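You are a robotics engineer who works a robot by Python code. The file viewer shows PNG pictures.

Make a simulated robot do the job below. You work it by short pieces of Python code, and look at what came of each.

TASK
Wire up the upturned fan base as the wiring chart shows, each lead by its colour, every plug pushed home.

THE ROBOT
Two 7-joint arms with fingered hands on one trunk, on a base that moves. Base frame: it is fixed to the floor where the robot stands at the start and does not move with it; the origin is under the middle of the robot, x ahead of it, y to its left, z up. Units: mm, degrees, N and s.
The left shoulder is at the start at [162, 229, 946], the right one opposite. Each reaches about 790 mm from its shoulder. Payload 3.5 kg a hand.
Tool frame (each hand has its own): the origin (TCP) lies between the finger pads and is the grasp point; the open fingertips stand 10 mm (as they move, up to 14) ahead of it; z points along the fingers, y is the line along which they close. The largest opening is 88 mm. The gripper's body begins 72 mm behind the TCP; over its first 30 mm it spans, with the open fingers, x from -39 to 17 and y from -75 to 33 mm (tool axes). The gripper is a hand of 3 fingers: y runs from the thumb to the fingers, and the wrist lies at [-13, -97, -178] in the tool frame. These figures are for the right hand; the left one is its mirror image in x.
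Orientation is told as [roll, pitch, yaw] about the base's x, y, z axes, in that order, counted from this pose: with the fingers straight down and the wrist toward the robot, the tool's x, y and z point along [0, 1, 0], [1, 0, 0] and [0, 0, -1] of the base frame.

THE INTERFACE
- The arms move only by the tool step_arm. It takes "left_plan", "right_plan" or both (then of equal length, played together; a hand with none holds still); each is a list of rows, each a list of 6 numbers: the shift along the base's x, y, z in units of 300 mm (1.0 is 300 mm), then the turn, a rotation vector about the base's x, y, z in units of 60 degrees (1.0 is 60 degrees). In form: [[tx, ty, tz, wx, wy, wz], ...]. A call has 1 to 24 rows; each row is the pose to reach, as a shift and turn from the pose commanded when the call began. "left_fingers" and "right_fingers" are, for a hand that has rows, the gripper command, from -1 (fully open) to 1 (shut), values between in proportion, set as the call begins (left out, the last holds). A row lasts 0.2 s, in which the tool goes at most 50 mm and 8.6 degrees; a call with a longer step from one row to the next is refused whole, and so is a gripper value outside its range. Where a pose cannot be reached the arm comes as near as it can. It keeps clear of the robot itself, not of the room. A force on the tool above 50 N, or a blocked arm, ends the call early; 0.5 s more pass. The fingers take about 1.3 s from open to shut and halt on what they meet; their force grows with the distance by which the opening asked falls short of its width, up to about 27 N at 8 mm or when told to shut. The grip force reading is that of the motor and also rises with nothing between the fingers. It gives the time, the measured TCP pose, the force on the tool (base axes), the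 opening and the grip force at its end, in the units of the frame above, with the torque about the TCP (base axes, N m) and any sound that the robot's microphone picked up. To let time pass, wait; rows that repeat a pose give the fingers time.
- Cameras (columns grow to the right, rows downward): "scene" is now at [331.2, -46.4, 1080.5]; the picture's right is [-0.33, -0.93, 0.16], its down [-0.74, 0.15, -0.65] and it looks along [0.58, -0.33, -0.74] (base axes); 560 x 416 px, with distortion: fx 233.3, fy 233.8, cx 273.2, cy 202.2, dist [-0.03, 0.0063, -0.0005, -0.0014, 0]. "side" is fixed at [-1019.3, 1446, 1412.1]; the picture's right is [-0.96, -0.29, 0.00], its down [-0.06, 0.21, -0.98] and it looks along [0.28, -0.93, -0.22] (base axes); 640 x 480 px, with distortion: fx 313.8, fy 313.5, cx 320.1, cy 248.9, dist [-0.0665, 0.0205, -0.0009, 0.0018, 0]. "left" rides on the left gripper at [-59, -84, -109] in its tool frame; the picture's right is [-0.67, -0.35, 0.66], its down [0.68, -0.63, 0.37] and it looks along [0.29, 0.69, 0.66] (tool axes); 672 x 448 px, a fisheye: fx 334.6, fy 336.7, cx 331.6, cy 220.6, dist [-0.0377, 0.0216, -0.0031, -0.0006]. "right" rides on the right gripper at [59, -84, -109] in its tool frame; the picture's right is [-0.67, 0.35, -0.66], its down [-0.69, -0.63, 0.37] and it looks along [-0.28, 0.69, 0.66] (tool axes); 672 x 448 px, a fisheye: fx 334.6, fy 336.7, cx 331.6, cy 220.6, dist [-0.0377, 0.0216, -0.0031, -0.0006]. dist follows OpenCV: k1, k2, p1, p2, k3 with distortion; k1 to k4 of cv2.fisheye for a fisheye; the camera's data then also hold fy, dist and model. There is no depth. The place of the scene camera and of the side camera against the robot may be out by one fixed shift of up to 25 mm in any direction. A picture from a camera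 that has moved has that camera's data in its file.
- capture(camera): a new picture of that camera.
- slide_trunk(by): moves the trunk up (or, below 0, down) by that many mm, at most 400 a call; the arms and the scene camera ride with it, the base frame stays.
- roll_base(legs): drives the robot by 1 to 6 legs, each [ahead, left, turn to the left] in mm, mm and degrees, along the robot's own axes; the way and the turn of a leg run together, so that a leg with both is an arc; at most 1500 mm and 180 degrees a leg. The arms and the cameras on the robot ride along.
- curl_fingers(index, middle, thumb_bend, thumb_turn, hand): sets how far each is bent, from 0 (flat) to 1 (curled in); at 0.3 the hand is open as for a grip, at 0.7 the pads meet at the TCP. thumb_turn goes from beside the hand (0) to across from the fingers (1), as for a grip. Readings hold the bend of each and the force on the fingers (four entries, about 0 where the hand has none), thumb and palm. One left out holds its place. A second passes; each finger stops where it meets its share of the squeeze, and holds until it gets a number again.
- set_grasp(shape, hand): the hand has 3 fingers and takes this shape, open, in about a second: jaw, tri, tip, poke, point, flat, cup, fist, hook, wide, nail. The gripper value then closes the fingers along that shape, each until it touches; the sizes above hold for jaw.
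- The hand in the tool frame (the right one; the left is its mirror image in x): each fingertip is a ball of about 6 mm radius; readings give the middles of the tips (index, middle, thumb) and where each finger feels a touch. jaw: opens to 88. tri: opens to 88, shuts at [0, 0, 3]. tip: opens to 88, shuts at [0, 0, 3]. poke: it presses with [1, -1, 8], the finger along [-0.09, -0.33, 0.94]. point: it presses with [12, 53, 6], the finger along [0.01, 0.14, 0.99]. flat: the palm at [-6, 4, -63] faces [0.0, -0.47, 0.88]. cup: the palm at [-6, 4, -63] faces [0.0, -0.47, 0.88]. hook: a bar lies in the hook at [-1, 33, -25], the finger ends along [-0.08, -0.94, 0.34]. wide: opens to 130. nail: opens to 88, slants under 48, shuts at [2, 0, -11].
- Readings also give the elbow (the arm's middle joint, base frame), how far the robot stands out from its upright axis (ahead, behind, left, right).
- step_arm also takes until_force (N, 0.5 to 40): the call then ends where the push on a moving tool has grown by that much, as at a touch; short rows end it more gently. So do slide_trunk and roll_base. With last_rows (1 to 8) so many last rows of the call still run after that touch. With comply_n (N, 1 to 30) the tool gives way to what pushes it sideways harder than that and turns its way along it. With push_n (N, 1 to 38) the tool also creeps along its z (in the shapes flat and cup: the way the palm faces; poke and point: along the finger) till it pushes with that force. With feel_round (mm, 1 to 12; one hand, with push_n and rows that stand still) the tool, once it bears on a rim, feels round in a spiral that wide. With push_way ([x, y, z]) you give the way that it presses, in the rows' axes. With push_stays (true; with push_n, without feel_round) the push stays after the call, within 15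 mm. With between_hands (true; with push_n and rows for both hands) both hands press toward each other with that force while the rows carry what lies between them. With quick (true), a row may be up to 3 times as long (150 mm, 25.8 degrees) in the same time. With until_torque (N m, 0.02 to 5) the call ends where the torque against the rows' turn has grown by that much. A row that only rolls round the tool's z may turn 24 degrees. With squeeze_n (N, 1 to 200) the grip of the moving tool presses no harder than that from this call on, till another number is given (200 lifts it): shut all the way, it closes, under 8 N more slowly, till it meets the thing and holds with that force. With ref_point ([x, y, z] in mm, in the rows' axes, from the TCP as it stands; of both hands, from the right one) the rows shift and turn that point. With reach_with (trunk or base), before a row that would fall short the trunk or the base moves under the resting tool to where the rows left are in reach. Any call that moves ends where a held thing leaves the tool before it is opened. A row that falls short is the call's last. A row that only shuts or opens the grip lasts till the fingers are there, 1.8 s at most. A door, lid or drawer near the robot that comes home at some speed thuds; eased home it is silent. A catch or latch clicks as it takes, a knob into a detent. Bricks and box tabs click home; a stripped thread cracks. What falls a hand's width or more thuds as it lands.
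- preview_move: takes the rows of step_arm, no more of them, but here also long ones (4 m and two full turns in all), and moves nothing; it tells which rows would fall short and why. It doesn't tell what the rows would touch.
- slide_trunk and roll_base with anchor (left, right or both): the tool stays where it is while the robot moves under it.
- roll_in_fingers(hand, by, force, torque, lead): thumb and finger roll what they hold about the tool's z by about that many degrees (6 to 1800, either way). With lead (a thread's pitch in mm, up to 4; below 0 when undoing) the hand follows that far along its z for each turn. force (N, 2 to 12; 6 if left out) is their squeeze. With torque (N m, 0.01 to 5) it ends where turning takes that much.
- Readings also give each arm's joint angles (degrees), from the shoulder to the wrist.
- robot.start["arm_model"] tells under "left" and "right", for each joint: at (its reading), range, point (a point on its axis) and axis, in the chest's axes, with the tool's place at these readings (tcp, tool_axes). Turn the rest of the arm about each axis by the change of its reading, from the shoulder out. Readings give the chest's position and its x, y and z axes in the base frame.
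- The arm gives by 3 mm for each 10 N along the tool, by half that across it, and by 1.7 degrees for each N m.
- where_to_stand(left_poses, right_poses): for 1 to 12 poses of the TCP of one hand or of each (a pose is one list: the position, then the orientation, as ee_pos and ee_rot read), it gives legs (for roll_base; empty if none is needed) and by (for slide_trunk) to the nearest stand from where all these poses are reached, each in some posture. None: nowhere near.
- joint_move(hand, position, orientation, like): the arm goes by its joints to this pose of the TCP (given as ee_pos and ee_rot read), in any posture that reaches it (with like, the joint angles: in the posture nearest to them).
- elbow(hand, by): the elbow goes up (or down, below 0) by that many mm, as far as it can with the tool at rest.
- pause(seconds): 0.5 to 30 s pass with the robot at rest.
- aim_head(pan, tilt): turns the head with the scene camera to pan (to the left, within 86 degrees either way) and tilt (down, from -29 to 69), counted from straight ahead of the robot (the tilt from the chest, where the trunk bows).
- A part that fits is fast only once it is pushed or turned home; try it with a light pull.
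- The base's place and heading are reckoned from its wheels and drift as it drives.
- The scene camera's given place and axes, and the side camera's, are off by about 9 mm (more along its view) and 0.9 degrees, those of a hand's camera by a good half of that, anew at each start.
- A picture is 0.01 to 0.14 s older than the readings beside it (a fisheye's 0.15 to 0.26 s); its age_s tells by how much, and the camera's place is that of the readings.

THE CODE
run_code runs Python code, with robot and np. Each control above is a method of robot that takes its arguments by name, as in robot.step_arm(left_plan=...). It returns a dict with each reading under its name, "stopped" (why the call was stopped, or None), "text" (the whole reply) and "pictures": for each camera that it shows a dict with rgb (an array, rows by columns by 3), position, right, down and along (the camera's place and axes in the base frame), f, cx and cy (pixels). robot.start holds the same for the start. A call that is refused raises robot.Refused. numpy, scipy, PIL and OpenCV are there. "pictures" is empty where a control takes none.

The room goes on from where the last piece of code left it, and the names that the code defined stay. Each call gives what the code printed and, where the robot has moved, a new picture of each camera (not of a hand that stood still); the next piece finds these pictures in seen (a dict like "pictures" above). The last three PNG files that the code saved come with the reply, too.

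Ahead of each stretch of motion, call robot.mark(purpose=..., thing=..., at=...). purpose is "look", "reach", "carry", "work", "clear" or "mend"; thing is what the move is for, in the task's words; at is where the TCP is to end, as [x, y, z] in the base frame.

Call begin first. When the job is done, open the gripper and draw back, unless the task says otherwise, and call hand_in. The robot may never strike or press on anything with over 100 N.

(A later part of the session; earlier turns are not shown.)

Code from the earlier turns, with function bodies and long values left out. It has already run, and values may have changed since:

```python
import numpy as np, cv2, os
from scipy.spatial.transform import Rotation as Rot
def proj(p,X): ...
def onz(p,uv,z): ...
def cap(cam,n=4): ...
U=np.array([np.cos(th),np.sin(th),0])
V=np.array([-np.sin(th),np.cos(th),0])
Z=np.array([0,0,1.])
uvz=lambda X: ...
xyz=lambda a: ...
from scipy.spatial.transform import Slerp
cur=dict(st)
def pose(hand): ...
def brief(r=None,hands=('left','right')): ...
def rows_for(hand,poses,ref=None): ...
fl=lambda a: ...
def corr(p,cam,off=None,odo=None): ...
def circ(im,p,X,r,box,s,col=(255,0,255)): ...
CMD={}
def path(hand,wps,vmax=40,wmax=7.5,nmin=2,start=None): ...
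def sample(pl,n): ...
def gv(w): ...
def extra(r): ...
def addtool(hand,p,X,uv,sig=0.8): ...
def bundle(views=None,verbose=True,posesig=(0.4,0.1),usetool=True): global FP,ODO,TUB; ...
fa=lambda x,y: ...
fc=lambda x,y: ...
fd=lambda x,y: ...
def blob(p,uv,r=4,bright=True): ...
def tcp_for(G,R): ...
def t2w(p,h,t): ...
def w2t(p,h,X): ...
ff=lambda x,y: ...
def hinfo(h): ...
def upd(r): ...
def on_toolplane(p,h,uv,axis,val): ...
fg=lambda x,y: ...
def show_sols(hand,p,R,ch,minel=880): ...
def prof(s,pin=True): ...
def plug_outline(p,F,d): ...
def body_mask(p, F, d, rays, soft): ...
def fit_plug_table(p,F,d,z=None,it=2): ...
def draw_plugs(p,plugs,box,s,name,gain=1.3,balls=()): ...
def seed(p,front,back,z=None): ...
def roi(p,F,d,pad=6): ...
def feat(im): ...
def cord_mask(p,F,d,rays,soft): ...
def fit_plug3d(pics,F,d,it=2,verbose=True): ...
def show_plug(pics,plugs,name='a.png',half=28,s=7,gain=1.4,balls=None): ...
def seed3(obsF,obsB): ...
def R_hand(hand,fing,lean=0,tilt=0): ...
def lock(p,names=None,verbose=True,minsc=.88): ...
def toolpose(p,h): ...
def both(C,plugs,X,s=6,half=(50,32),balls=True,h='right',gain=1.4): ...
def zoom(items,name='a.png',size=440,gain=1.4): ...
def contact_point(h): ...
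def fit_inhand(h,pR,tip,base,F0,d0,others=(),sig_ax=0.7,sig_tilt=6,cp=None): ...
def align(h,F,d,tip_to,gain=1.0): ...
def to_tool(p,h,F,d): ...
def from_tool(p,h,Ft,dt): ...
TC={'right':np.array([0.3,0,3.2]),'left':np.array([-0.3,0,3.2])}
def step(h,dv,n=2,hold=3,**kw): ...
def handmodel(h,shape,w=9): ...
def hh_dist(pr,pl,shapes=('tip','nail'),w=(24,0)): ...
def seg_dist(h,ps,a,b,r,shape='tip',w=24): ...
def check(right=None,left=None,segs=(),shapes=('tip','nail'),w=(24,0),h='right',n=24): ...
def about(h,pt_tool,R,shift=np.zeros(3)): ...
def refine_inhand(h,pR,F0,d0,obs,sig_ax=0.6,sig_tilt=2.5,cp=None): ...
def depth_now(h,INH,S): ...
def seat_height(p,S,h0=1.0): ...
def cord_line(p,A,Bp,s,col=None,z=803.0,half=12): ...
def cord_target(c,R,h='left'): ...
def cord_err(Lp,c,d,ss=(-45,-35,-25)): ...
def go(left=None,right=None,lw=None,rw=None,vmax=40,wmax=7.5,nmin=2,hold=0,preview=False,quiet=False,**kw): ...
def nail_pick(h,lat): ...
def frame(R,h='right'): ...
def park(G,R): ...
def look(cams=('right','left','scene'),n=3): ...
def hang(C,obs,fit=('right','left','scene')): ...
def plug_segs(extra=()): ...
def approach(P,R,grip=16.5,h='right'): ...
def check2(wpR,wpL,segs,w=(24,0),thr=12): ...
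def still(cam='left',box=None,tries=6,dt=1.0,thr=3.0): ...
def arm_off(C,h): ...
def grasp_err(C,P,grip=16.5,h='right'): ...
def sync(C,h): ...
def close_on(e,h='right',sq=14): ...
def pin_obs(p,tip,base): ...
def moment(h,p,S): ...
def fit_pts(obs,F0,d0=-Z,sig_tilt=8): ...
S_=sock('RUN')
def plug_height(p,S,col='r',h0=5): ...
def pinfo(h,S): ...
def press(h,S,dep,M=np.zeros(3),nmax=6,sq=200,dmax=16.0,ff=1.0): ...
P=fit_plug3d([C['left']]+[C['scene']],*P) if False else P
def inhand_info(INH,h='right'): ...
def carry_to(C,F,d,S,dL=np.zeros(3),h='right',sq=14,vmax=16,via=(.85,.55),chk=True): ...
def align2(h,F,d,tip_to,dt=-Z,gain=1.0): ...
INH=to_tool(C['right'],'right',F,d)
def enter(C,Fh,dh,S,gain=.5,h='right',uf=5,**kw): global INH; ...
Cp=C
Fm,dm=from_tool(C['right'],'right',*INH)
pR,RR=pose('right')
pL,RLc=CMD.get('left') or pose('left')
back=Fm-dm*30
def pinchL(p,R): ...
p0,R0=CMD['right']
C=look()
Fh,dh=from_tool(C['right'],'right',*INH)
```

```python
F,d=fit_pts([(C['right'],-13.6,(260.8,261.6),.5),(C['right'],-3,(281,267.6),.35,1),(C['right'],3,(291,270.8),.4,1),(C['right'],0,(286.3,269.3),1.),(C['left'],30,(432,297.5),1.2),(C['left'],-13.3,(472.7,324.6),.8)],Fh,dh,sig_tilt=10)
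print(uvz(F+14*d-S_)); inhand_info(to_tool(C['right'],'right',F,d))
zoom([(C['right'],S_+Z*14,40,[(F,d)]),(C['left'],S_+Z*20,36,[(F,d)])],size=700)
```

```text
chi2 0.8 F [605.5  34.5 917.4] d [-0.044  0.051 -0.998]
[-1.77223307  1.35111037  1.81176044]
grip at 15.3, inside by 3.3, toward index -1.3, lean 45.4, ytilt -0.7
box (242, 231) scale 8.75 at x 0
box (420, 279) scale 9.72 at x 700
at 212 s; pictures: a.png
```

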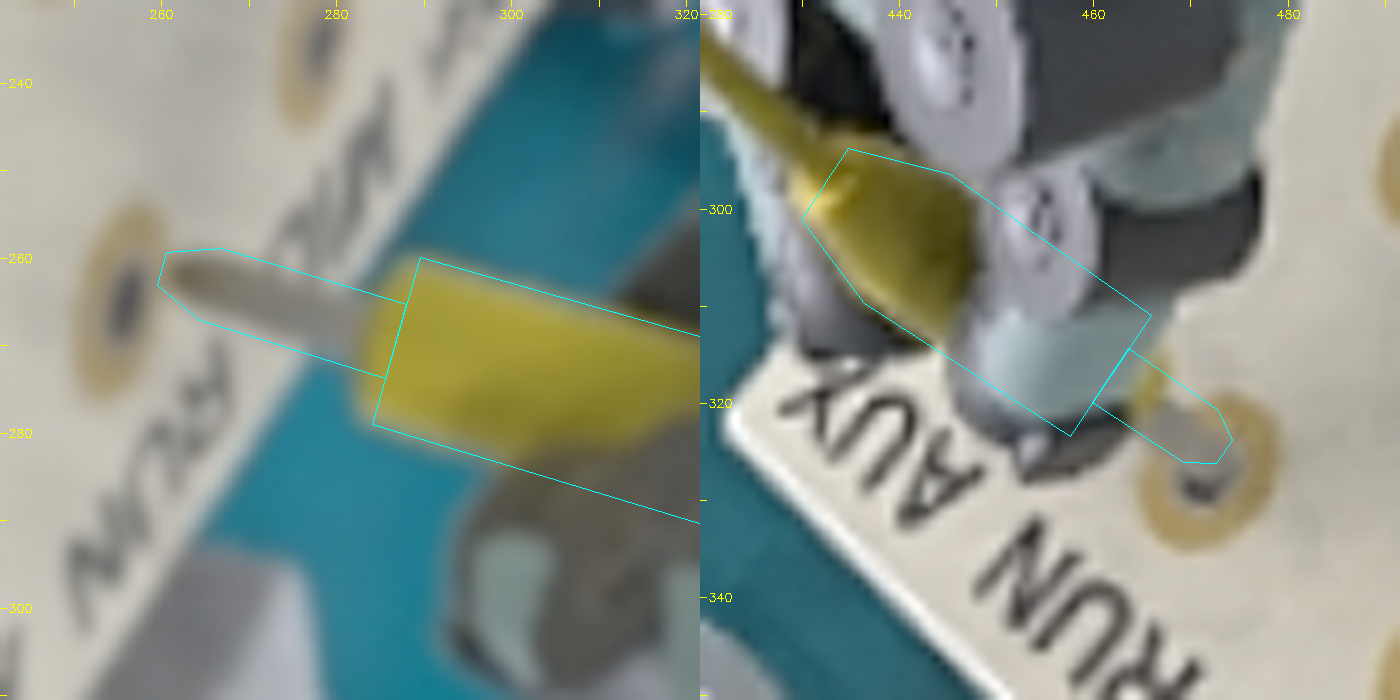

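```python
robot.mark(purpose='work',thing='yellow plug into motor socket RUN',at=list(map(float,pose('right')[0]-Z*15)))
def enter(C,Fh,dh,S,gain=.5,h='right',uf=5,bias=np.zeros(3),**kw):
    global INH
    INH=to_tool(C[h],h,Fh,dh); sync(C,h); pt,Rt=align(h,Fh,dh,S+bias,gain); z0=min((Fh+14*dh-S)[2],2.5)
    zs=[z0+.3,z0,0.3,-1.5,-3.5,-5.5,-7,-7]
    rows=rows_for(h,[(pt+Z*z,Rt) for z in zs],CMD[h])
    r=upd(robot.step_arm(**{h+'_plan':rows},until_force=uf,**kw)); CMD.pop(h,None); brief(r,[h]); hinfo(h)
    p,dep=depth_now(h,INH,S); print('depth',dep); return p,dep
p,dep=enter(C,F,d,S_,gain=.4,bias=U*.3-V*.2)
p,dep,M,ph,pc=pinfo('right',S_)
zoom([(p,S_+Z*10,30,[]),(p,S_+Z*10,30,[from_tool(p,'right',*INH)])])
```

```text
right uvz [610.5  33.3 926.3] rot [-44.2, -3.0, 77.3] F [-0.5  0.3  2.7] w 2.1 gf 7.2 q [ 45.  55. -34. 132.  75. -63. -25.] el [ 397. -335.  972.]
{'grip_width': 2.1, 'grip_force': 7.2, 'finger forces': [6.6, 0.0, 0.1, 0.0, 6.5, 0.1], 'fingertips': [[1.0, 7.1, 4.2], [-7.2, -2.4, -49.5], [-0.2, -8.5, 2.5]], 'touch': [[2.1, 4.4, 2.2], None, [0.8, -4.6, 1.8]]}
depth 5.3
   depth 5.3 pinch [ 4.5  1.  23.8] dz 1.2 ph 10.4 M [41.  7. -0.]
box (259, 238) scale 7.33 at x 0
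box (259, 238) scale 7.33 at x 440
at 214 s; pictures: scene, right, side, a.png
```

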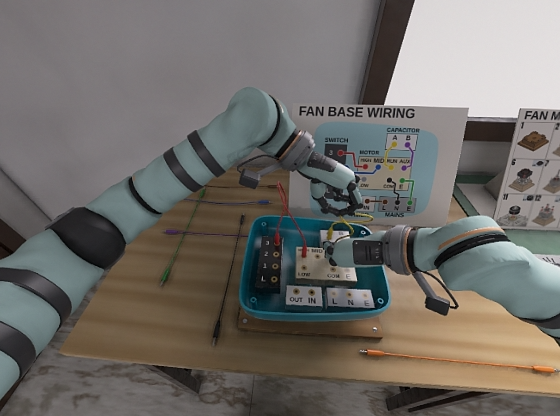

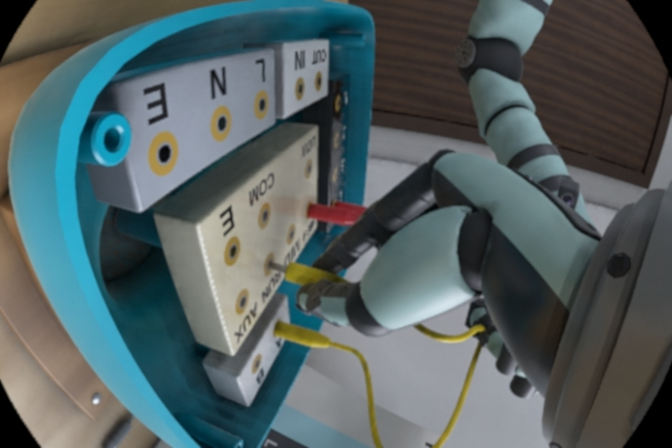

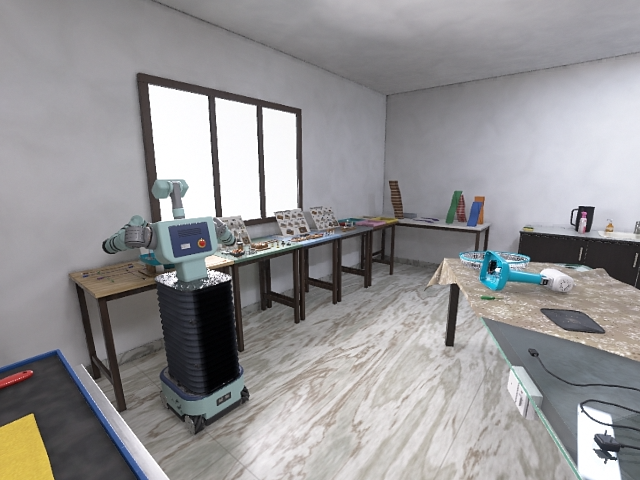

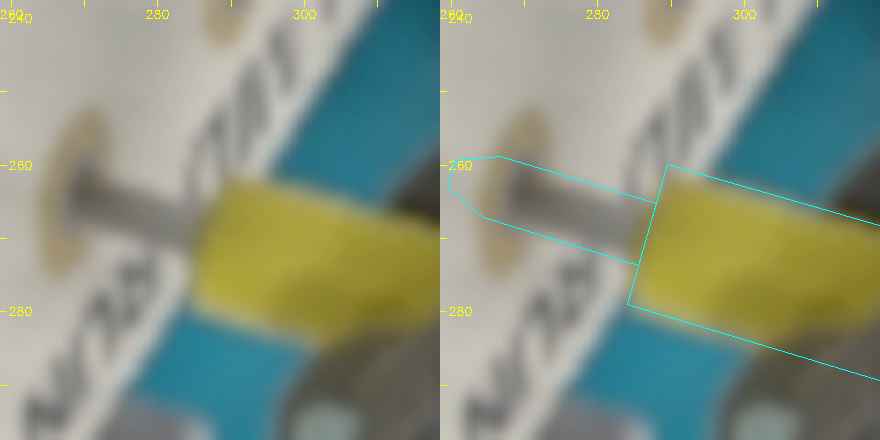

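```python
hl,y=frame(pose('right')[1])
r=step('right',hl*1.8-y*.5-Z*2.2,n=2,hold=2)
p,dep,M,ph,pc=pinfo('right',S_)
RS=R_hand('right',102,34,0)
G=S_+Z*(min(ph,9)-.5+17.)
CMD['right']=(toolpose(p,'right')[0],pose('right')[1])
print(hh_dist((G-RS@TC['right'],RS),pose('left'),('tip','nail'),(16,0)))
```

```text
[609.   34.4 924.2] F [0.4 0.7 3. ] gf 6.7 7.1 6.6 [[1.5, 4.0, 2.8], None, [0.8, -5.0, 1.3]] []
   depth 8.3 pinch [ 2.5  0.1 20.8] dz -0.6 ph 6.3 M [  9.  -4. -19.]
(np.float64(15.1), 'wrist', 'ix0')
at 215 s; pictures: scene, side
```

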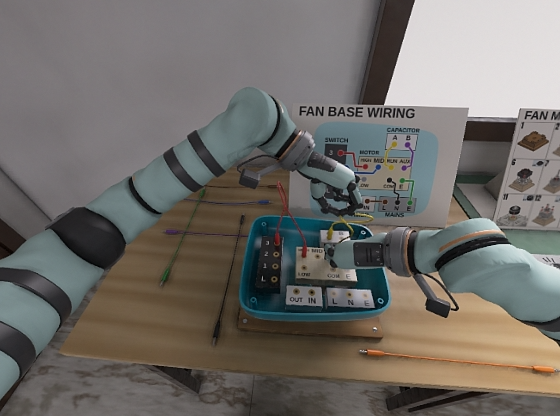

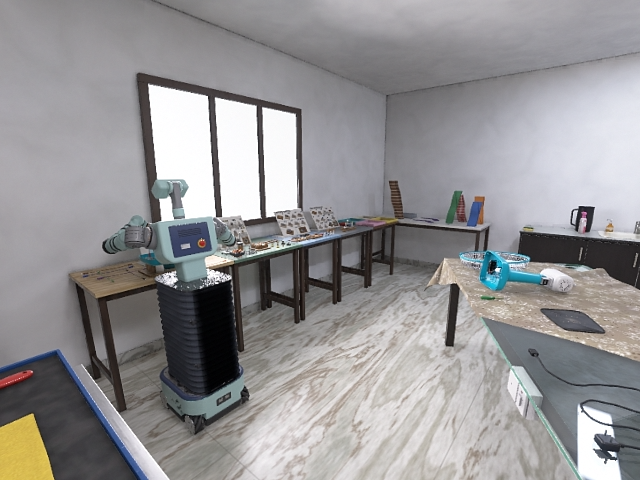

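```python
p0,R0=CMD['right']; hl,y=frame(RS); tg=G-RS@TC['right']-hl*.4+y*0.5
sl=Slerp([0,1],Rot.from_matrix([R0,RS])) if 'Slerp' in globals() else None
def lerp(a,b,t):
    return a[0]+(b[0]-a[0])*t,Rot.from_rotvec(Rot.from_matrix(b[1]@a[1].T).as_rotvec()*t).as_matrix()@a[1]
ps=[lerp((p0,R0),(tg,RS),t) for t in (0,0.05,.35,.7,1,1,1)]
robot.mark(purpose='mend',thing='pinch on the yellow plug in RUN',at=list(map(float,tg)))
r=upd(robot.step_arm(right_plan=rows_for('right',ps,(p0,R0)),right_fingers=gv(17))); CMD['right']=(tg,RS); brief(r,['right']); hinfo('right')
C=look()
P2=fit_plug3d([C['right'],C['left']],S_+Z*6,-Z); e=grasp_err(C,P2,17)
both(C,[P2],G,half=(50,45))
```

```text
right uvz [604.8  32.8 926.6] rot [-34.1, 0.2, 78.9] F [-0.   0.3  0.8] w 17.3 gf 0.0 q [ 54.  57. -38. 128.  90. -70. -21.] el [ 422. -334. 1002.]
{'grip_width': 17.3, 'grip_force': 0.0, 'finger forces': [0.1, 0.0, 0.0, 0.0, 0.0, 0.0], 'fingertips': [[0.0, 14.5, 3.2], [-8.2, -2.9, -40.6], [0.3, -14.1, 3.3]], 'touch': None}
lock right 11 rms 0.10 [1.15 0.46 0.19 0.07 0.07 0.07]
lock left 8 rms 0.08 [-0.35 -0.51 -0.48  0.02  0.12  0.  ]
lock scene 9 rms 0.10 [ 0.8   0.53 -0.11 -0.07  0.06 -0.06]
F [607.   33.4 908. ] d [ 0.044  0.071 -0.997] tilt 4.8
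err lean -0.2 fingers -1.8 up 0.2 tips [0.2 0.2 3.2]
at 217 s; pictures: scene, right, side, a.png
```

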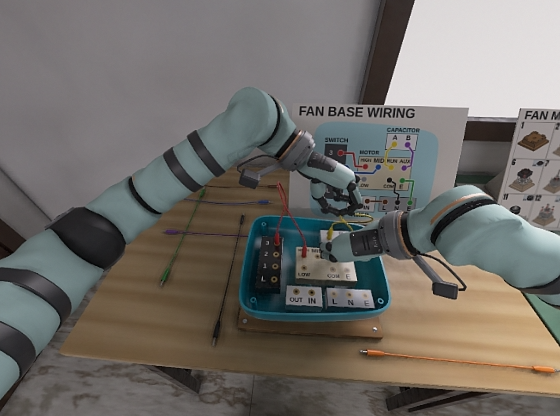

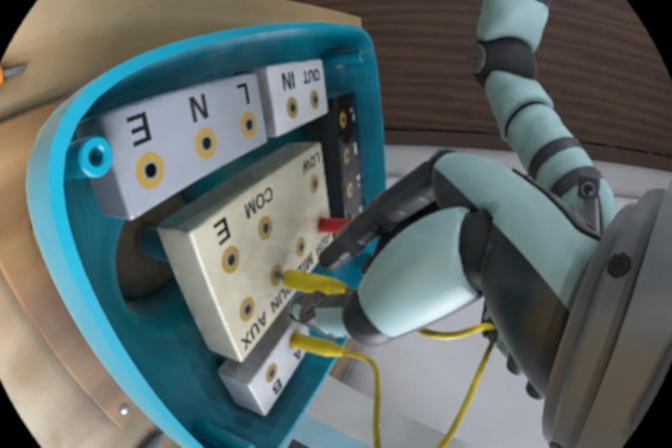

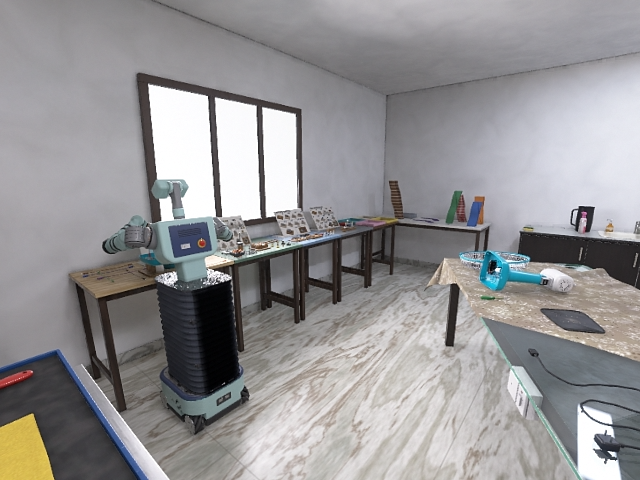

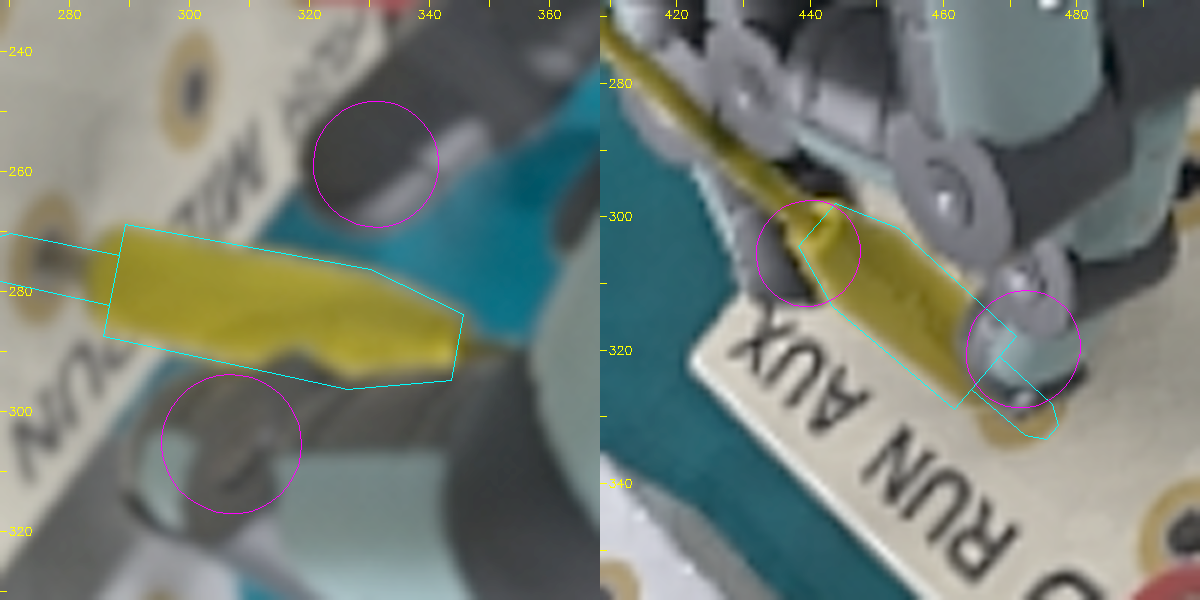

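```python
grasp_err(C,(S_+Z*6,-Z),17)
r=upd(robot.step_arm(right_plan=[[0]*6]*2,right_fingers=1,squeeze_n=5)); hinfo('right')
p=lock(corr(cap('right',2),'right'),verbose=False); ph=plug_height(p,S_,h0=8); print('ph',ph)
INH=to_tool(p,'right',S_+Z*(ph-.4),-Z); inhand_info(INH)
def press(h,S,dep,M=np.zeros(3),nmax=6,sq=15,dmax=16.0,ff=0.4):
    R=pose(h)[1]; hl,y=frame(R,h); f=np.array(cur[h+'_force'],float)
    for i in range(nmax):
        st=float(np.clip(dmax-dep+.8,1.5,3.4))
        if f[2]>12.5: st=0.5
        lat=np.cross(M,Z)*.016; n=np.linalg.norm(lat)
        if n>1.5: lat*=1.5/n
        if i<2: lat=lat-y*ff
        r=step(h,-Z*st+lat,n=2,hold=2,squeeze_n=sq)
        f=np.array(r.get(h+'_mean force',cur[h+'_force'])); p,dep,M,ph,pc=pinfo(h,S)
        ff_=cur[h+'_finger forces']
        if min(ff_[0],ff_[4])<3: print('GRIP LOST'); break
        if ph is not None and ph-(14-dep)>6: print('SLIP?'); break
        if np.linalg.norm(f[:2])>6 or f[2]>17 or dep>=dmax-.6 or (ph is not None and ph<1.0 and dep>13.5): break
    return p,dep,M
robot.mark(purpose='work',thing='yellow plug into motor socket RUN',at=list(map(float,pose('right')[0]-Z*8)))
p,dep,M=press('right',S_,14-ph+.4,nmax=2)
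zoom([(p,S_+Z*14,34,[(S_,-Z)]),(p,S_+Z*4,20,[])])
```

```text
err lean -0.9 fingers -0.2 up -0.1 tips [0.2 0.2 3.2]
{'grip_width': 0.0, 'grip_force': 2.7, 'finger forces': [7.3, 0.1, 0.1, 0.0, 6.4, 0.0], 'fingertips': [[-0.2, 8.2, 5.3], [-8.3, -3.5, -45.2], [-0.6, -8.2, 3.4]], 'touch': [[0.3, 5.1, 4.9], None, [-0.7, -4.3, 4.2]]}
ph 7.1
grip at 16.6, inside by -1.5, toward index -0.2, lean 34.3, ytilt 0.1
[603.4  31.9 923.9] F [-1.9  0.3  4.8] gf 15.1 15.6 14.3 [[-0.7, 4.4, 5.7], None, [-1.6, -2.3, 4.4]] []
   depth 9.6 pinch [-1.5  0.3 20.3] dz 1.1 ph 6.3 M [ 57. -41.  28.]
[600.   32.3 921.6] F [-7.   1.6  7.4] gf 15.1 16.7 13.1 [[-2.8, 3.0, 7.3], None, [-2.2, -2.1, 5.6]] []
   depth 11.8 pinch [-5.1 -1.7 19.1] dz 0.4 ph 6.3 M [ -48. -174.  -31.]
box (278, 251) scale 6.47 at x 0
box (274, 262) scale 11.0 at x 440
at 221 s; pictures: scene, right, side, a.png
```

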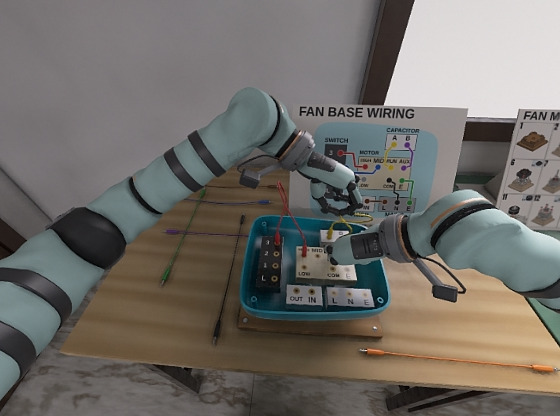

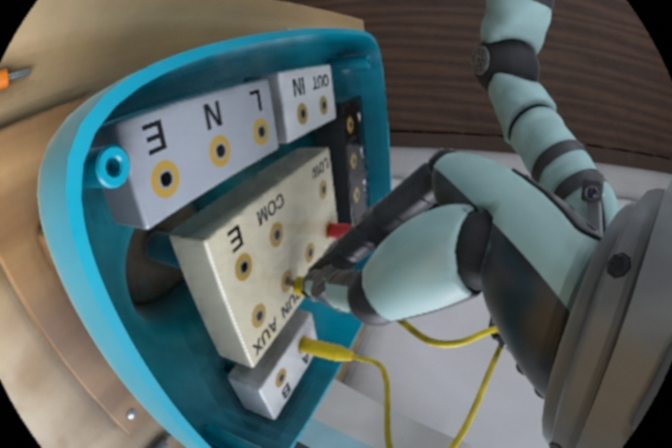

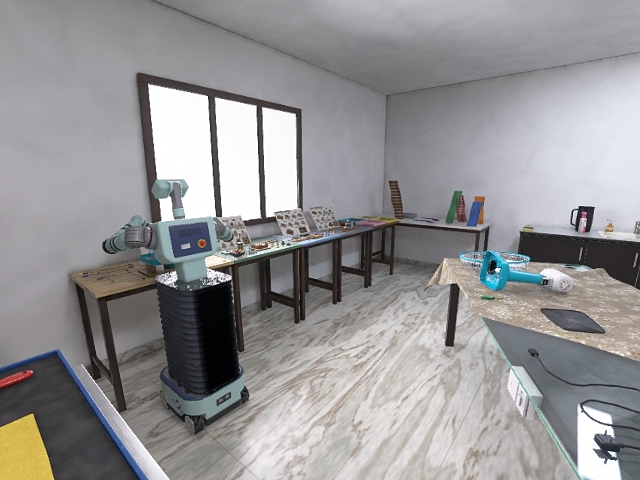

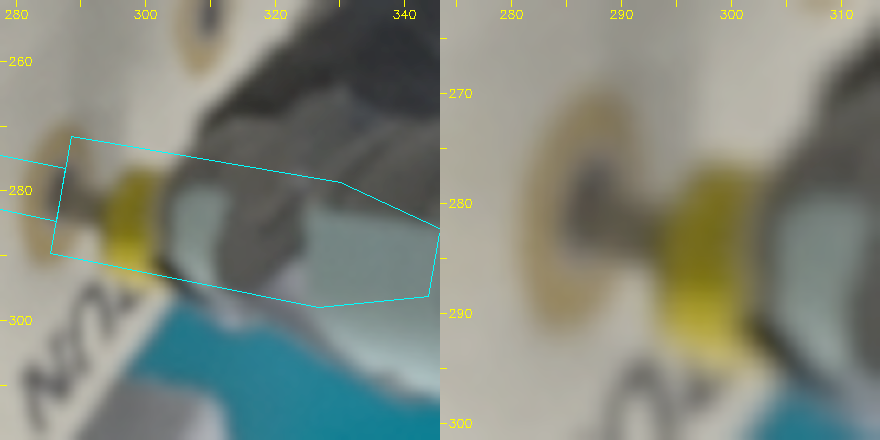

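```python
a,Rc=toolpose(p,'right'); hl,y=frame(RS)
G=S_+Z*(6+17.5); tg=G-RS@TC['right']-hl*.5
f=np.array(cur['right_mean force']); 
p0=a-f*.2   # where the tool stands once the load is off
ps=[lerp((p0,RS),(tg,RS),t) for t in (0,0.1,.55,1,1,1)]
print(uvz(tg-p0))
robot.mark(purpose='mend',thing='pinch on the yellow plug in RUN',at=list(map(float,tg)))
r=upd(robot.step_arm(right_plan=rows_for('right',ps,(p0,RS)),right_fingers=gv(16))); CMD['right']=(tg,RS); brief(r,['right']); hinfo('right')
C=look()
P2=fit_plug3d([C['right'],C['left']],S_+Z*6,-Z); e=grasp_err(C,P2,17.5); e0=grasp_err(C,(S_+Z*6,-Z),17.5)
both(C,[P2],G,half=(50,45))
```

```text
[3.62903476 1.77855846 6.25370658]
right uvz [607.9  32.2 925.8] rot [-34.1, 0.0, 79.1] F [-0.3  1.2 -0.5] w 16.8 gf 0.0 q [ 54.  57. -38. 127.  90. -69. -23.] el [ 424. -331. 1005.]
{'grip_width': 16.8, 'grip_force': 0.0, 'finger forces': [0.1, 0.0, 0.0, 0.1, 0.0, 0.0], 'fingertips': [[-0.3, 14.2, 3.3], [-7.0, -3.4, -39.2], [0.3, -14.7, 2.1]], 'touch': None}
lock right 11 rms 0.12 [ 0.3  -0.05 -1.39  0.03  0.07 -0.02]
lock left 9 rms 0.06 [ 0.01 -1.16 -0.88  0.03  0.05 -0.03]
lock scene 11 rms 0.08 [ 0.71  0.55  0.06 -0.07  0.06 -0.07]
F [607.1  33.6 907.7] d [-0.021  0.001 -1.   ] tilt 1.2
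err lean 1.8 fingers 0.3 up 1.0 tips [ 0.  -0.2  2.7]
err lean 2.6 fingers 0.8 up 1.0 tips [ 0.  -0.2  2.7]
at 224 s; pictures: scene, right, side, a.png
```

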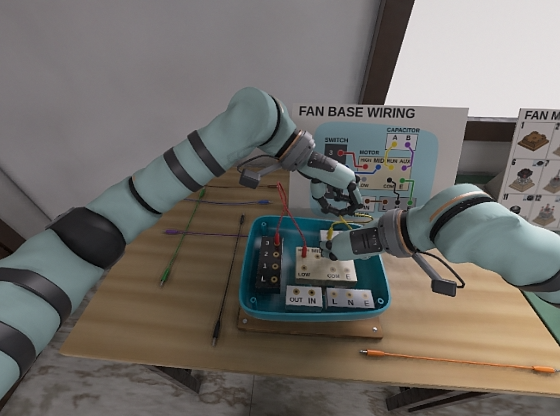

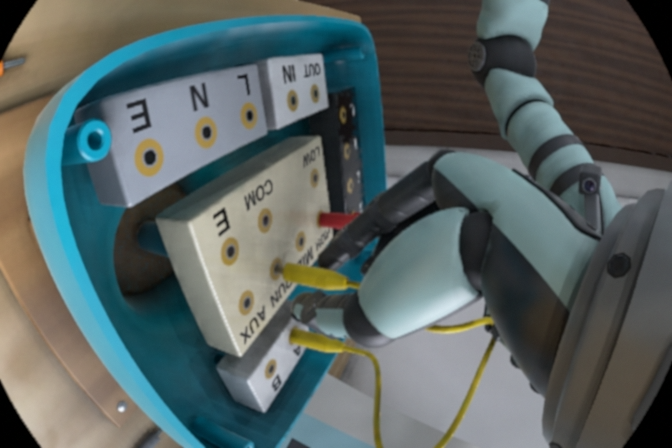

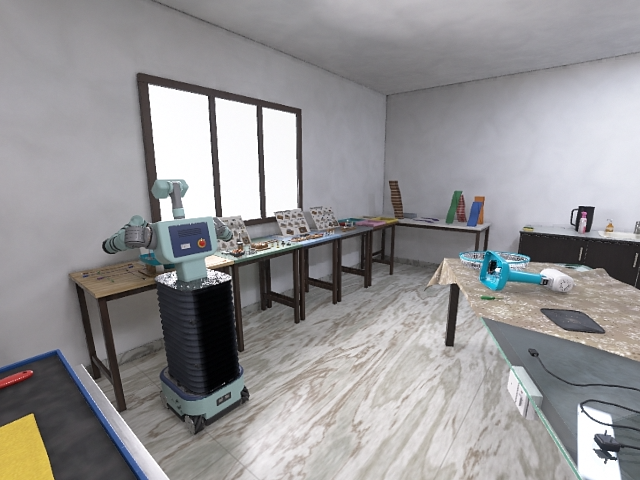

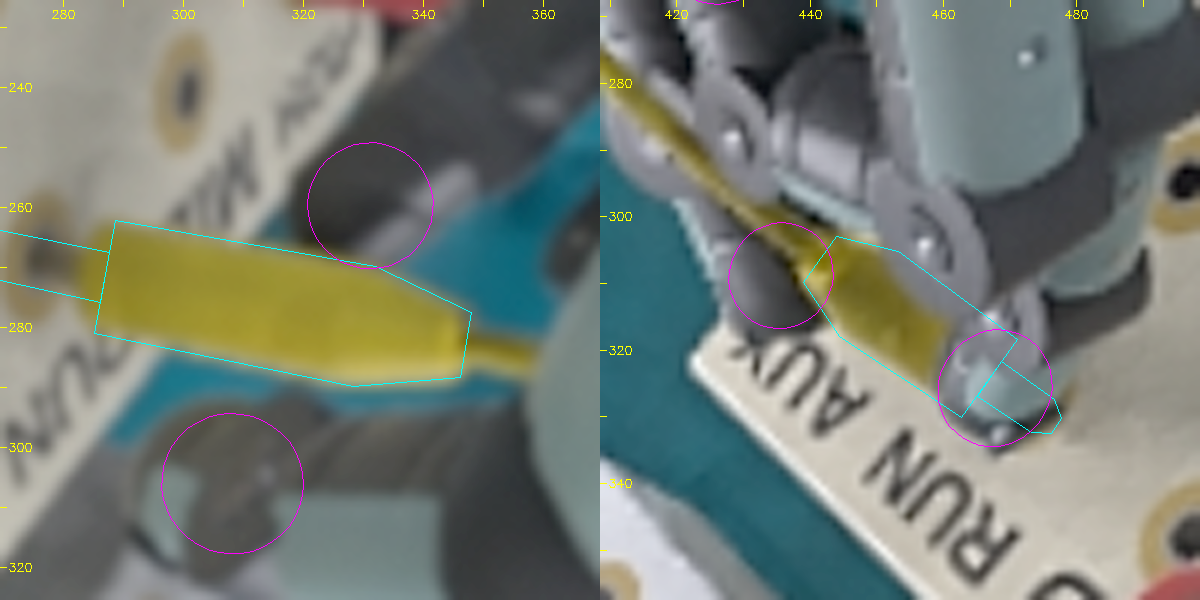

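```python
r=step('right',hl*1.9+y*.6+Z*.7,n=1,hold=2)
C=look()
P2=fit_plug3d([C['right'],C['left']],*P2); e=grasp_err(C,P2,17.5); e0=grasp_err(C,(S_+Z*6,-Z),17.5)
if abs((e@hl+e0@hl)/2-.4)<.6:
    r=upd(robot.step_arm(right_plan=[[0]*6]*2,right_fingers=1,squeeze_n=8)); hinfo('right'); print(uvz(cur['right_mean force']))
    p=lock(corr(cap('right',2),'right'),verbose=False); ph=plug_height(p,S_,h0=8); print('ph',ph)
    INH=to_tool(p,'right',S_+Z*(ph-.4),-Z); inhand_info(INH)
    zoom([(p,S_+Z*14,34,[(S_+Z*ph,-Z)])])
```

```text
[606.1  32.  926.6] F [0.1 0.3 0.4] gf 0.1 0.1 0.1 None []
lock right 11 rms 0.09 [ 0.38 -0.56  0.    0.03  0.12  0.04]
lock left 9 rms 0.05 [-0.06 -1.11 -0.77  0.02  0.05 -0.04]
lock scene 10 rms 0.08 [ 0.8   0.55 -0.05 -0.07  0.06 -0.07]
F [607.2  33.7 907.8] d [-0.011  0.021 -1.   ] tilt 1.4
err lean 0.3 fingers -0.4 up 0.5 tips [ 0.  -0.2  2.7]
err lean 0.9 fingers 0.3 up 0.3 tips [ 0.  -0.2  2.7]
{'grip_width': 6.7, 'grip_force': 8.6, 'finger forces': [7.3, 0.1, 0.0, 0.0, 6.7, 0.0], 'fingertips': [[1.5, 8.1, 3.6], [-6.5, -3.4, -45.4], [-0.1, -8.6, 1.7]], 'touch': [[1.2, 3.5, 2.6], None, [-0.8, -4.5, 1.6]]}
[-0.13900881  0.42985643  0.11      ]
ph 5.6
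grip at 17.9, inside by 1.0, toward index 0.0, lean 34.3, ytilt -0.1
box (267, 242) scale 6.47 at x 0
at 226 s; pictures: scene, right, side, a.png
```

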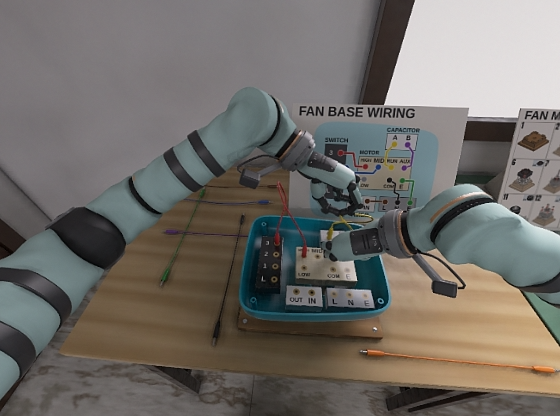

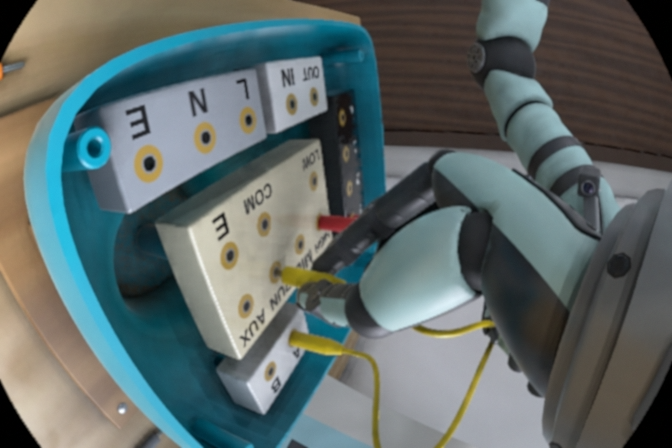

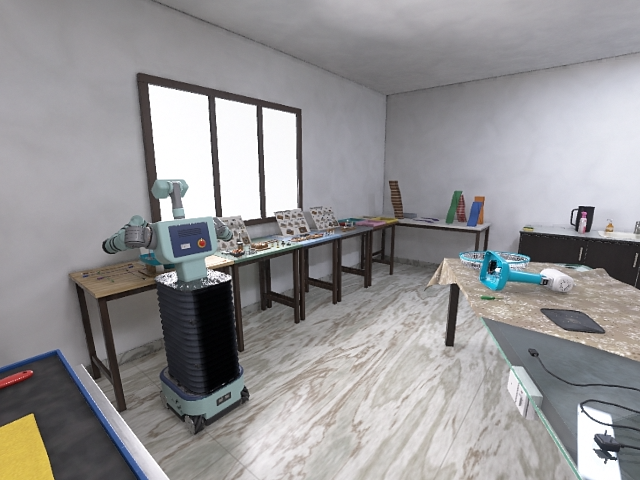

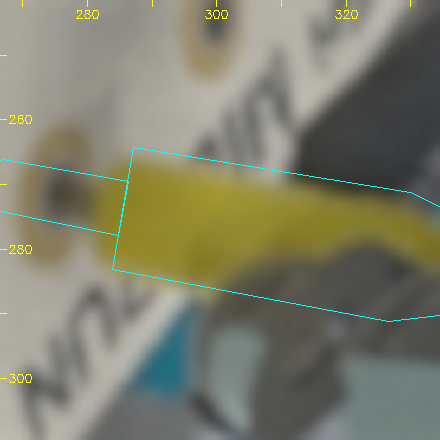

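```python
def pinfo(h,S):
    p,dep=depth_now(h,INH,S); t=t2w(p,h,cur[h+'_fingertips'])[[0,2]]; M=moment(h,p,S); a,R=toolpose(p,h); hl,y=frame(R,h)
    try: ph=plug_height(p,S,h0=min(max(14-dep,0)+3.5,9))
    except Exception as e: ph=None
    tc=a+R@TC[h]-S; tm=t.mean(0)-S; f=np.array(cur.get(h+'_mean force',cur[h+'_force'])); mz=np.cross(M,Z)
    print('   depth',dep,'ph',ph,'TC deep %.1f y %.1f | tips deep %.1f y %.1f z %.1f dz %.1f | F deep %.1f y %.1f | M deep %.0f y %.0f'%(-tc@hl,tc@y,-tm@hl,tm@y,tm[2],t[1,2]-t[0,2],-f@hl,f@y,-mz@hl,mz@y))
    return p,dep,M,ph,tc
def press(h,S,dep,M=np.zeros(3),tc=None,nmax=6,sq=200,dmax=16.0,ff=0.6,deep=.6):
    R=pose(h)[1]; hl,y=frame(R,h); f=np.array(cur[h+'_force'],float)
    for i in range(nmax):
        st=float(np.clip(dmax-dep+.8,1.5,3.4))
        if f[2]>12.5: st=0.6
        ly=np.clip((np.cross(M,Z)@y)*.018,-1.6,1.6)-(ff if i<2 else 0)
        ld=0 if tc is None else np.clip((deep-(-tc@hl))*.6,-.7,.7)
        r=step(h,-Z*st+y*ly-hl*ld,n=2,hold=2,squeeze_n=sq)
        f=np.array(r.get(h+'_mean force',cur[h+'_force'])); p,dep,M,ph,tc=pinfo(h,S)
        ff_=cur[h+'_finger forces']
        if min(ff_[0],ff_[4])<3: print('GRIP LOST'); break
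        if abs(f@hl)>3 or abs(f@y)>6 or f[2]>17: print('LOAD'); break
        if dep>=dmax-.6 or (ph is not None and ph<1.0 and dep>13.5): break
    return p,dep,M,tc
robot.mark(purpose='work',thing='yellow plug into motor socket RUN',at=list(map(float,pose('right')[0]-Z*7)))
p,dep,M,tc=press('right',S_,14-5.8,nmax=3)
zoom([(p,S_+Z*14,34,[(S_,-Z)]),(p,S_+Z*4,20,[])])
```

```text
[606.8  31.5 924.3] F [-0.1  0.9  5.6] gf 26.8 25.4 24.3 [[1.0, 5.4, 2.7], None, [-0.4, -4.0, 2.1]] []
   depth 10.3 ph 5.1 TC deep 0.0 y 0.1 | tips deep -0.7 y -0.1 z 22.1 dz 1.7 | F deep 0.1 y 1.0 | M deep -23 y -11
[603.5  32.3 922. ] F [-5.7  2.2  5.6] gf 27.0 25.2 21.2 [[-1.5, 3.2, 6.1], None, [-1.9, -2.8, 6.0]] []
   depth 13.0 ph 4.9 TC deep -2.5 y 0.4 | tips deep -5.0 y 1.1 z 20.1 dz 2.0 | F deep -5.1 y 3.4 | M deep -158 y 14
LOAD
box (276, 249) scale 6.47 at x 0
box (271, 260) scale 11.0 at x 440
at 228 s; pictures: scene, right, side, a.png
```

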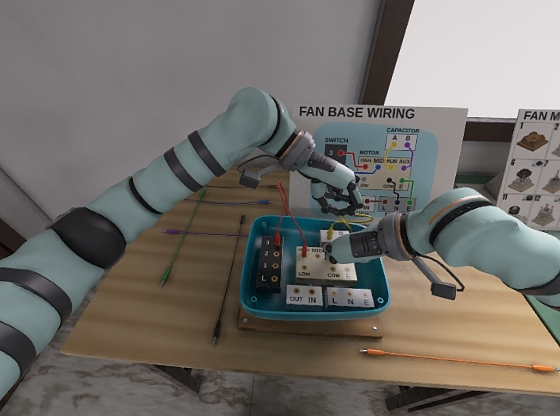

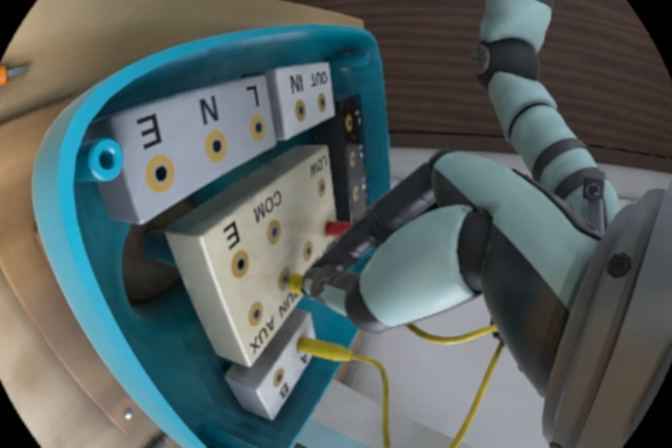

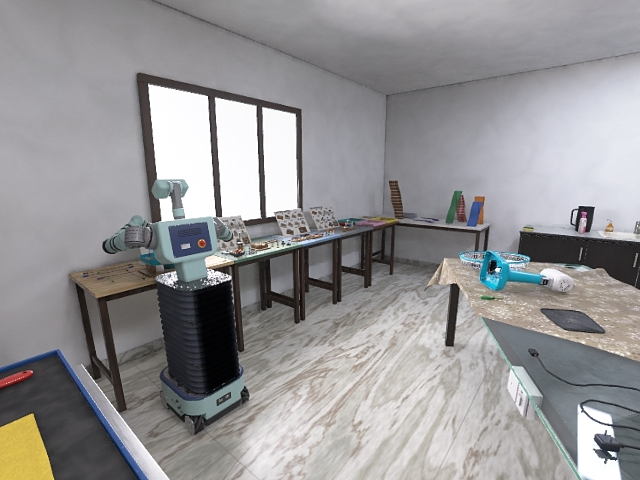

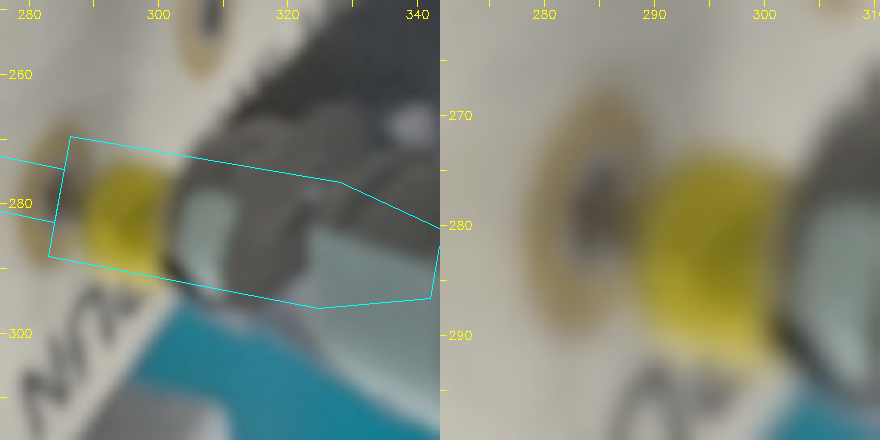

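```python
a,Rc=toolpose(p,'right'); hl,y=frame(RS)
G=S_+Z*(5+16.5); tg=G-RS@TC['right']-hl*1.2
f=np.array(cur['right_mean force']); 
p0=a-f*.42
ps=[lerp((p0,RS),(tg,RS),t) for t in (0,0.1,.55,1,1,1)]
print(uvz(tg-p0))
robot.mark(purpose='mend',thing='pinch on the yellow plug in RUN',at=list(map(float,tg)))
r=upd(robot.step_arm(right_plan=rows_for('right',ps,(p0,RS)),right_fingers=gv(16))); CMD['right']=(tg,RS); brief(r,['right']); hinfo('right')
C=look()
P2=fit_plug3d([C['right'],C['left']],S_+Z*5,-Z); e=grasp_err(C,P2,16.5); e0=grasp_err(C,(S_+Z*5,-Z),16.5)
both(C,[P2],G,half=(50,45))
```

```text
[1.27999777 1.27439639 4.9339332 ]
right uvz [607.3  33.2 923.5] rot [-33.9, -0.1, 79.3] F [-0.8 -0.2  0.2] w 19.9 gf 0.1 q [ 54.  57. -38. 127.  90. -69. -23.] el [ 421. -331. 1004.]
{'grip_width': 19.9, 'grip_force': 0.1, 'finger forces': [0.0, 0.0, 0.0, 0.0, 0.1, 0.0], 'fingertips': [[-0.2, 13.8, 2.5], [-7.0, -4.1, -40.2], [0.5, -15.0, 2.2]], 'touch': None}
lock right 10 rms 0.12 [ 0.78 -0.37 -0.53 -0.05  0.2   0.04]
lock left 8 rms 0.05 [-0.35 -0.86 -0.94 -0.05 -0.04 -0.1 ]
lock scene 10 rms 0.08 [ 0.73  0.56  0.08 -0.07  0.05 -0.08]
F [607.2  33.9 906.3] d [-0.001  0.008 -1.   ] tilt 0.5
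err lean 0.9 fingers -0.0 up 0.1 tips [ 0.2 -0.6  2.4]
err lean 1.4 fingers 0.2 up 0.5 tips [ 0.2 -0.6  2.4]
at 231 s; pictures: scene, right, side, a.png
```

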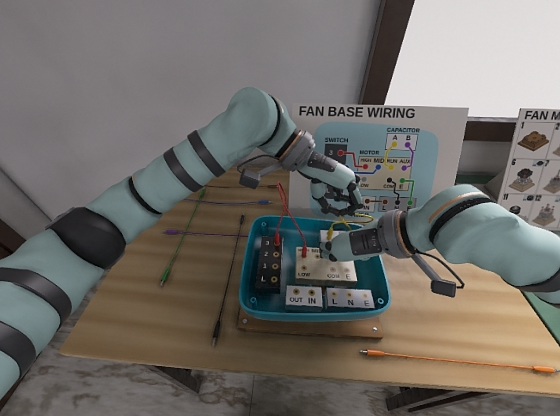

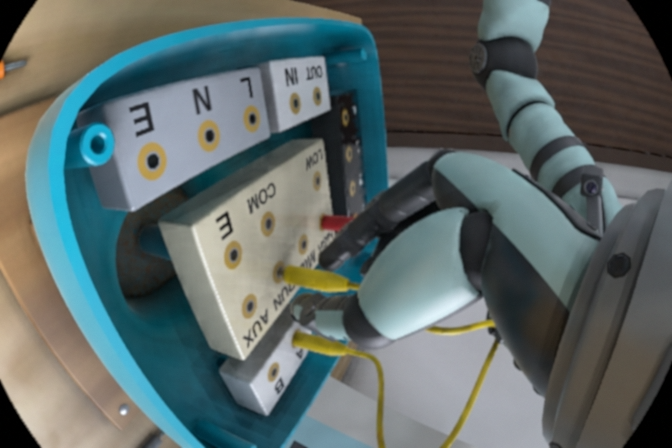

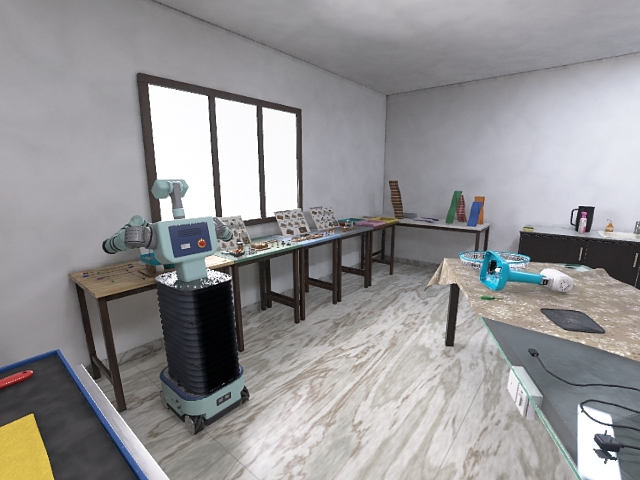

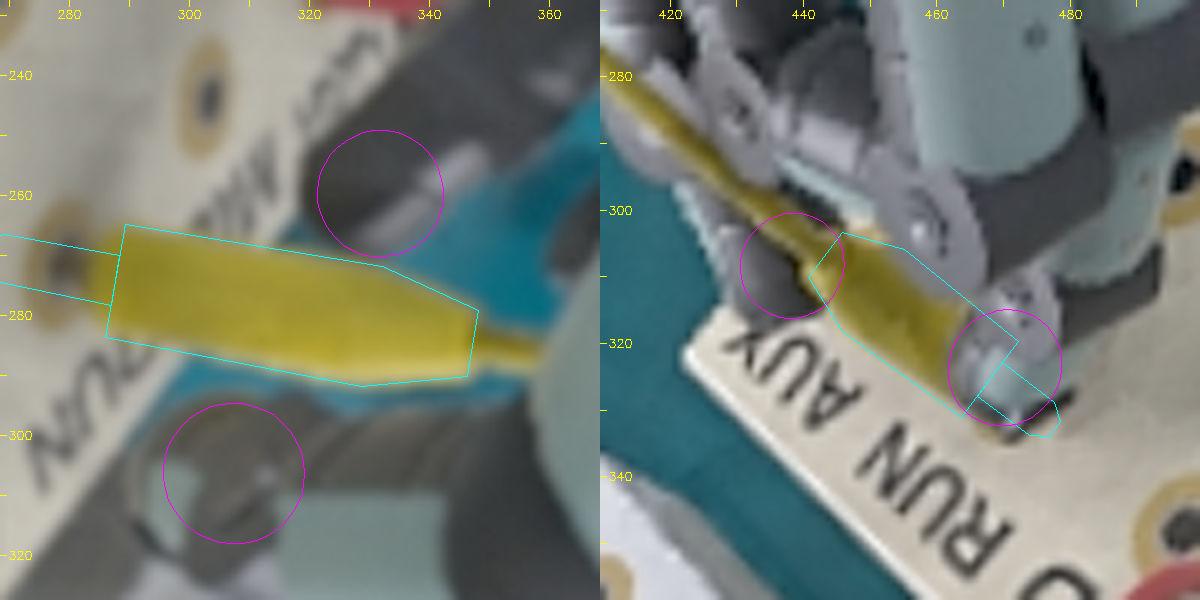

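```python
robot.mark(purpose='work',thing='yellow plug into motor socket RUN',at=list(map(float,pose('right')[0]-Z*6)))
r=upd(robot.step_arm(right_plan=[[0]*6]*2,right_fingers=1,squeeze_n=8)); hinfo('right')
def stroke(h,S,trav,dy=0.,dd=1.0,sq=200,uf=16):
    hl,y=frame(pose(h)[1],h); n=max(3,int(np.ceil(trav/3.6)))
    rows=[fl(np.r_[(-Z*trav*t-hl*dd*t+y*dy*min(1,t*2))/300,0,0,0]) for t in np.arange(1,n+1)/n]; rows.append(rows[-1])
    r=upd(robot.step_arm(**{h+'_plan':rows},squeeze_n=sq,until_force=uf)); CMD.pop(h,None); cur.pop(h+'_mean force',None)
    print(r['stopped'],uvz(pose(h)[0]).round(1),'F',uvz(cur[h+'_force']).round(1),cur[h+'_finger forces'],cur.get(h+'_touch'),cur['time_s'])
    return pinfo(h,S)
INH=to_tool(C['right'],'right',S_+Z*4.7,-Z)
p,dep,M,ph,tc=stroke('right',S_,4.7+5)
zoom([(p,S_+Z*14,34,[(S_,-Z)]),(p,S_+Z*4,20,[])])
```

```text
{'grip_width': 7.1, 'grip_force': 8.3, 'finger forces': [7.3, 0.0, 0.1, 0.0, 6.1, 0.0], 'fingertips': [[1.4, 7.9, 3.2], [-6.5, -3.2, -45.0], [0.2, -9.4, 1.5]], 'touch': [[0.9, 4.1, 3.2], None, [-0.1, -5.3, 1.9]]}
None [608.   33.9 916.7] F [-1.9  1.9  7.5] [26.5, 0.1, 0.0, 0.0, 24.8, 0.1] [[1.1, 5.1, 3.1], None, [-1.4, -4.8, 0.2]] 234.0
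   depth 15.1 ph 2.0 TC deep 1.8 y 1.3 | tips deep 2.0 y 1.4 z 16.3 dz 4.0 | F deep -1.4 y 2.3 | M deep -47 y -54
box (281, 246) scale 6.47 at x 0
box (275, 256) scale 11.0 at x 440
at 234 s; pictures: scene, right, side, a.png
```

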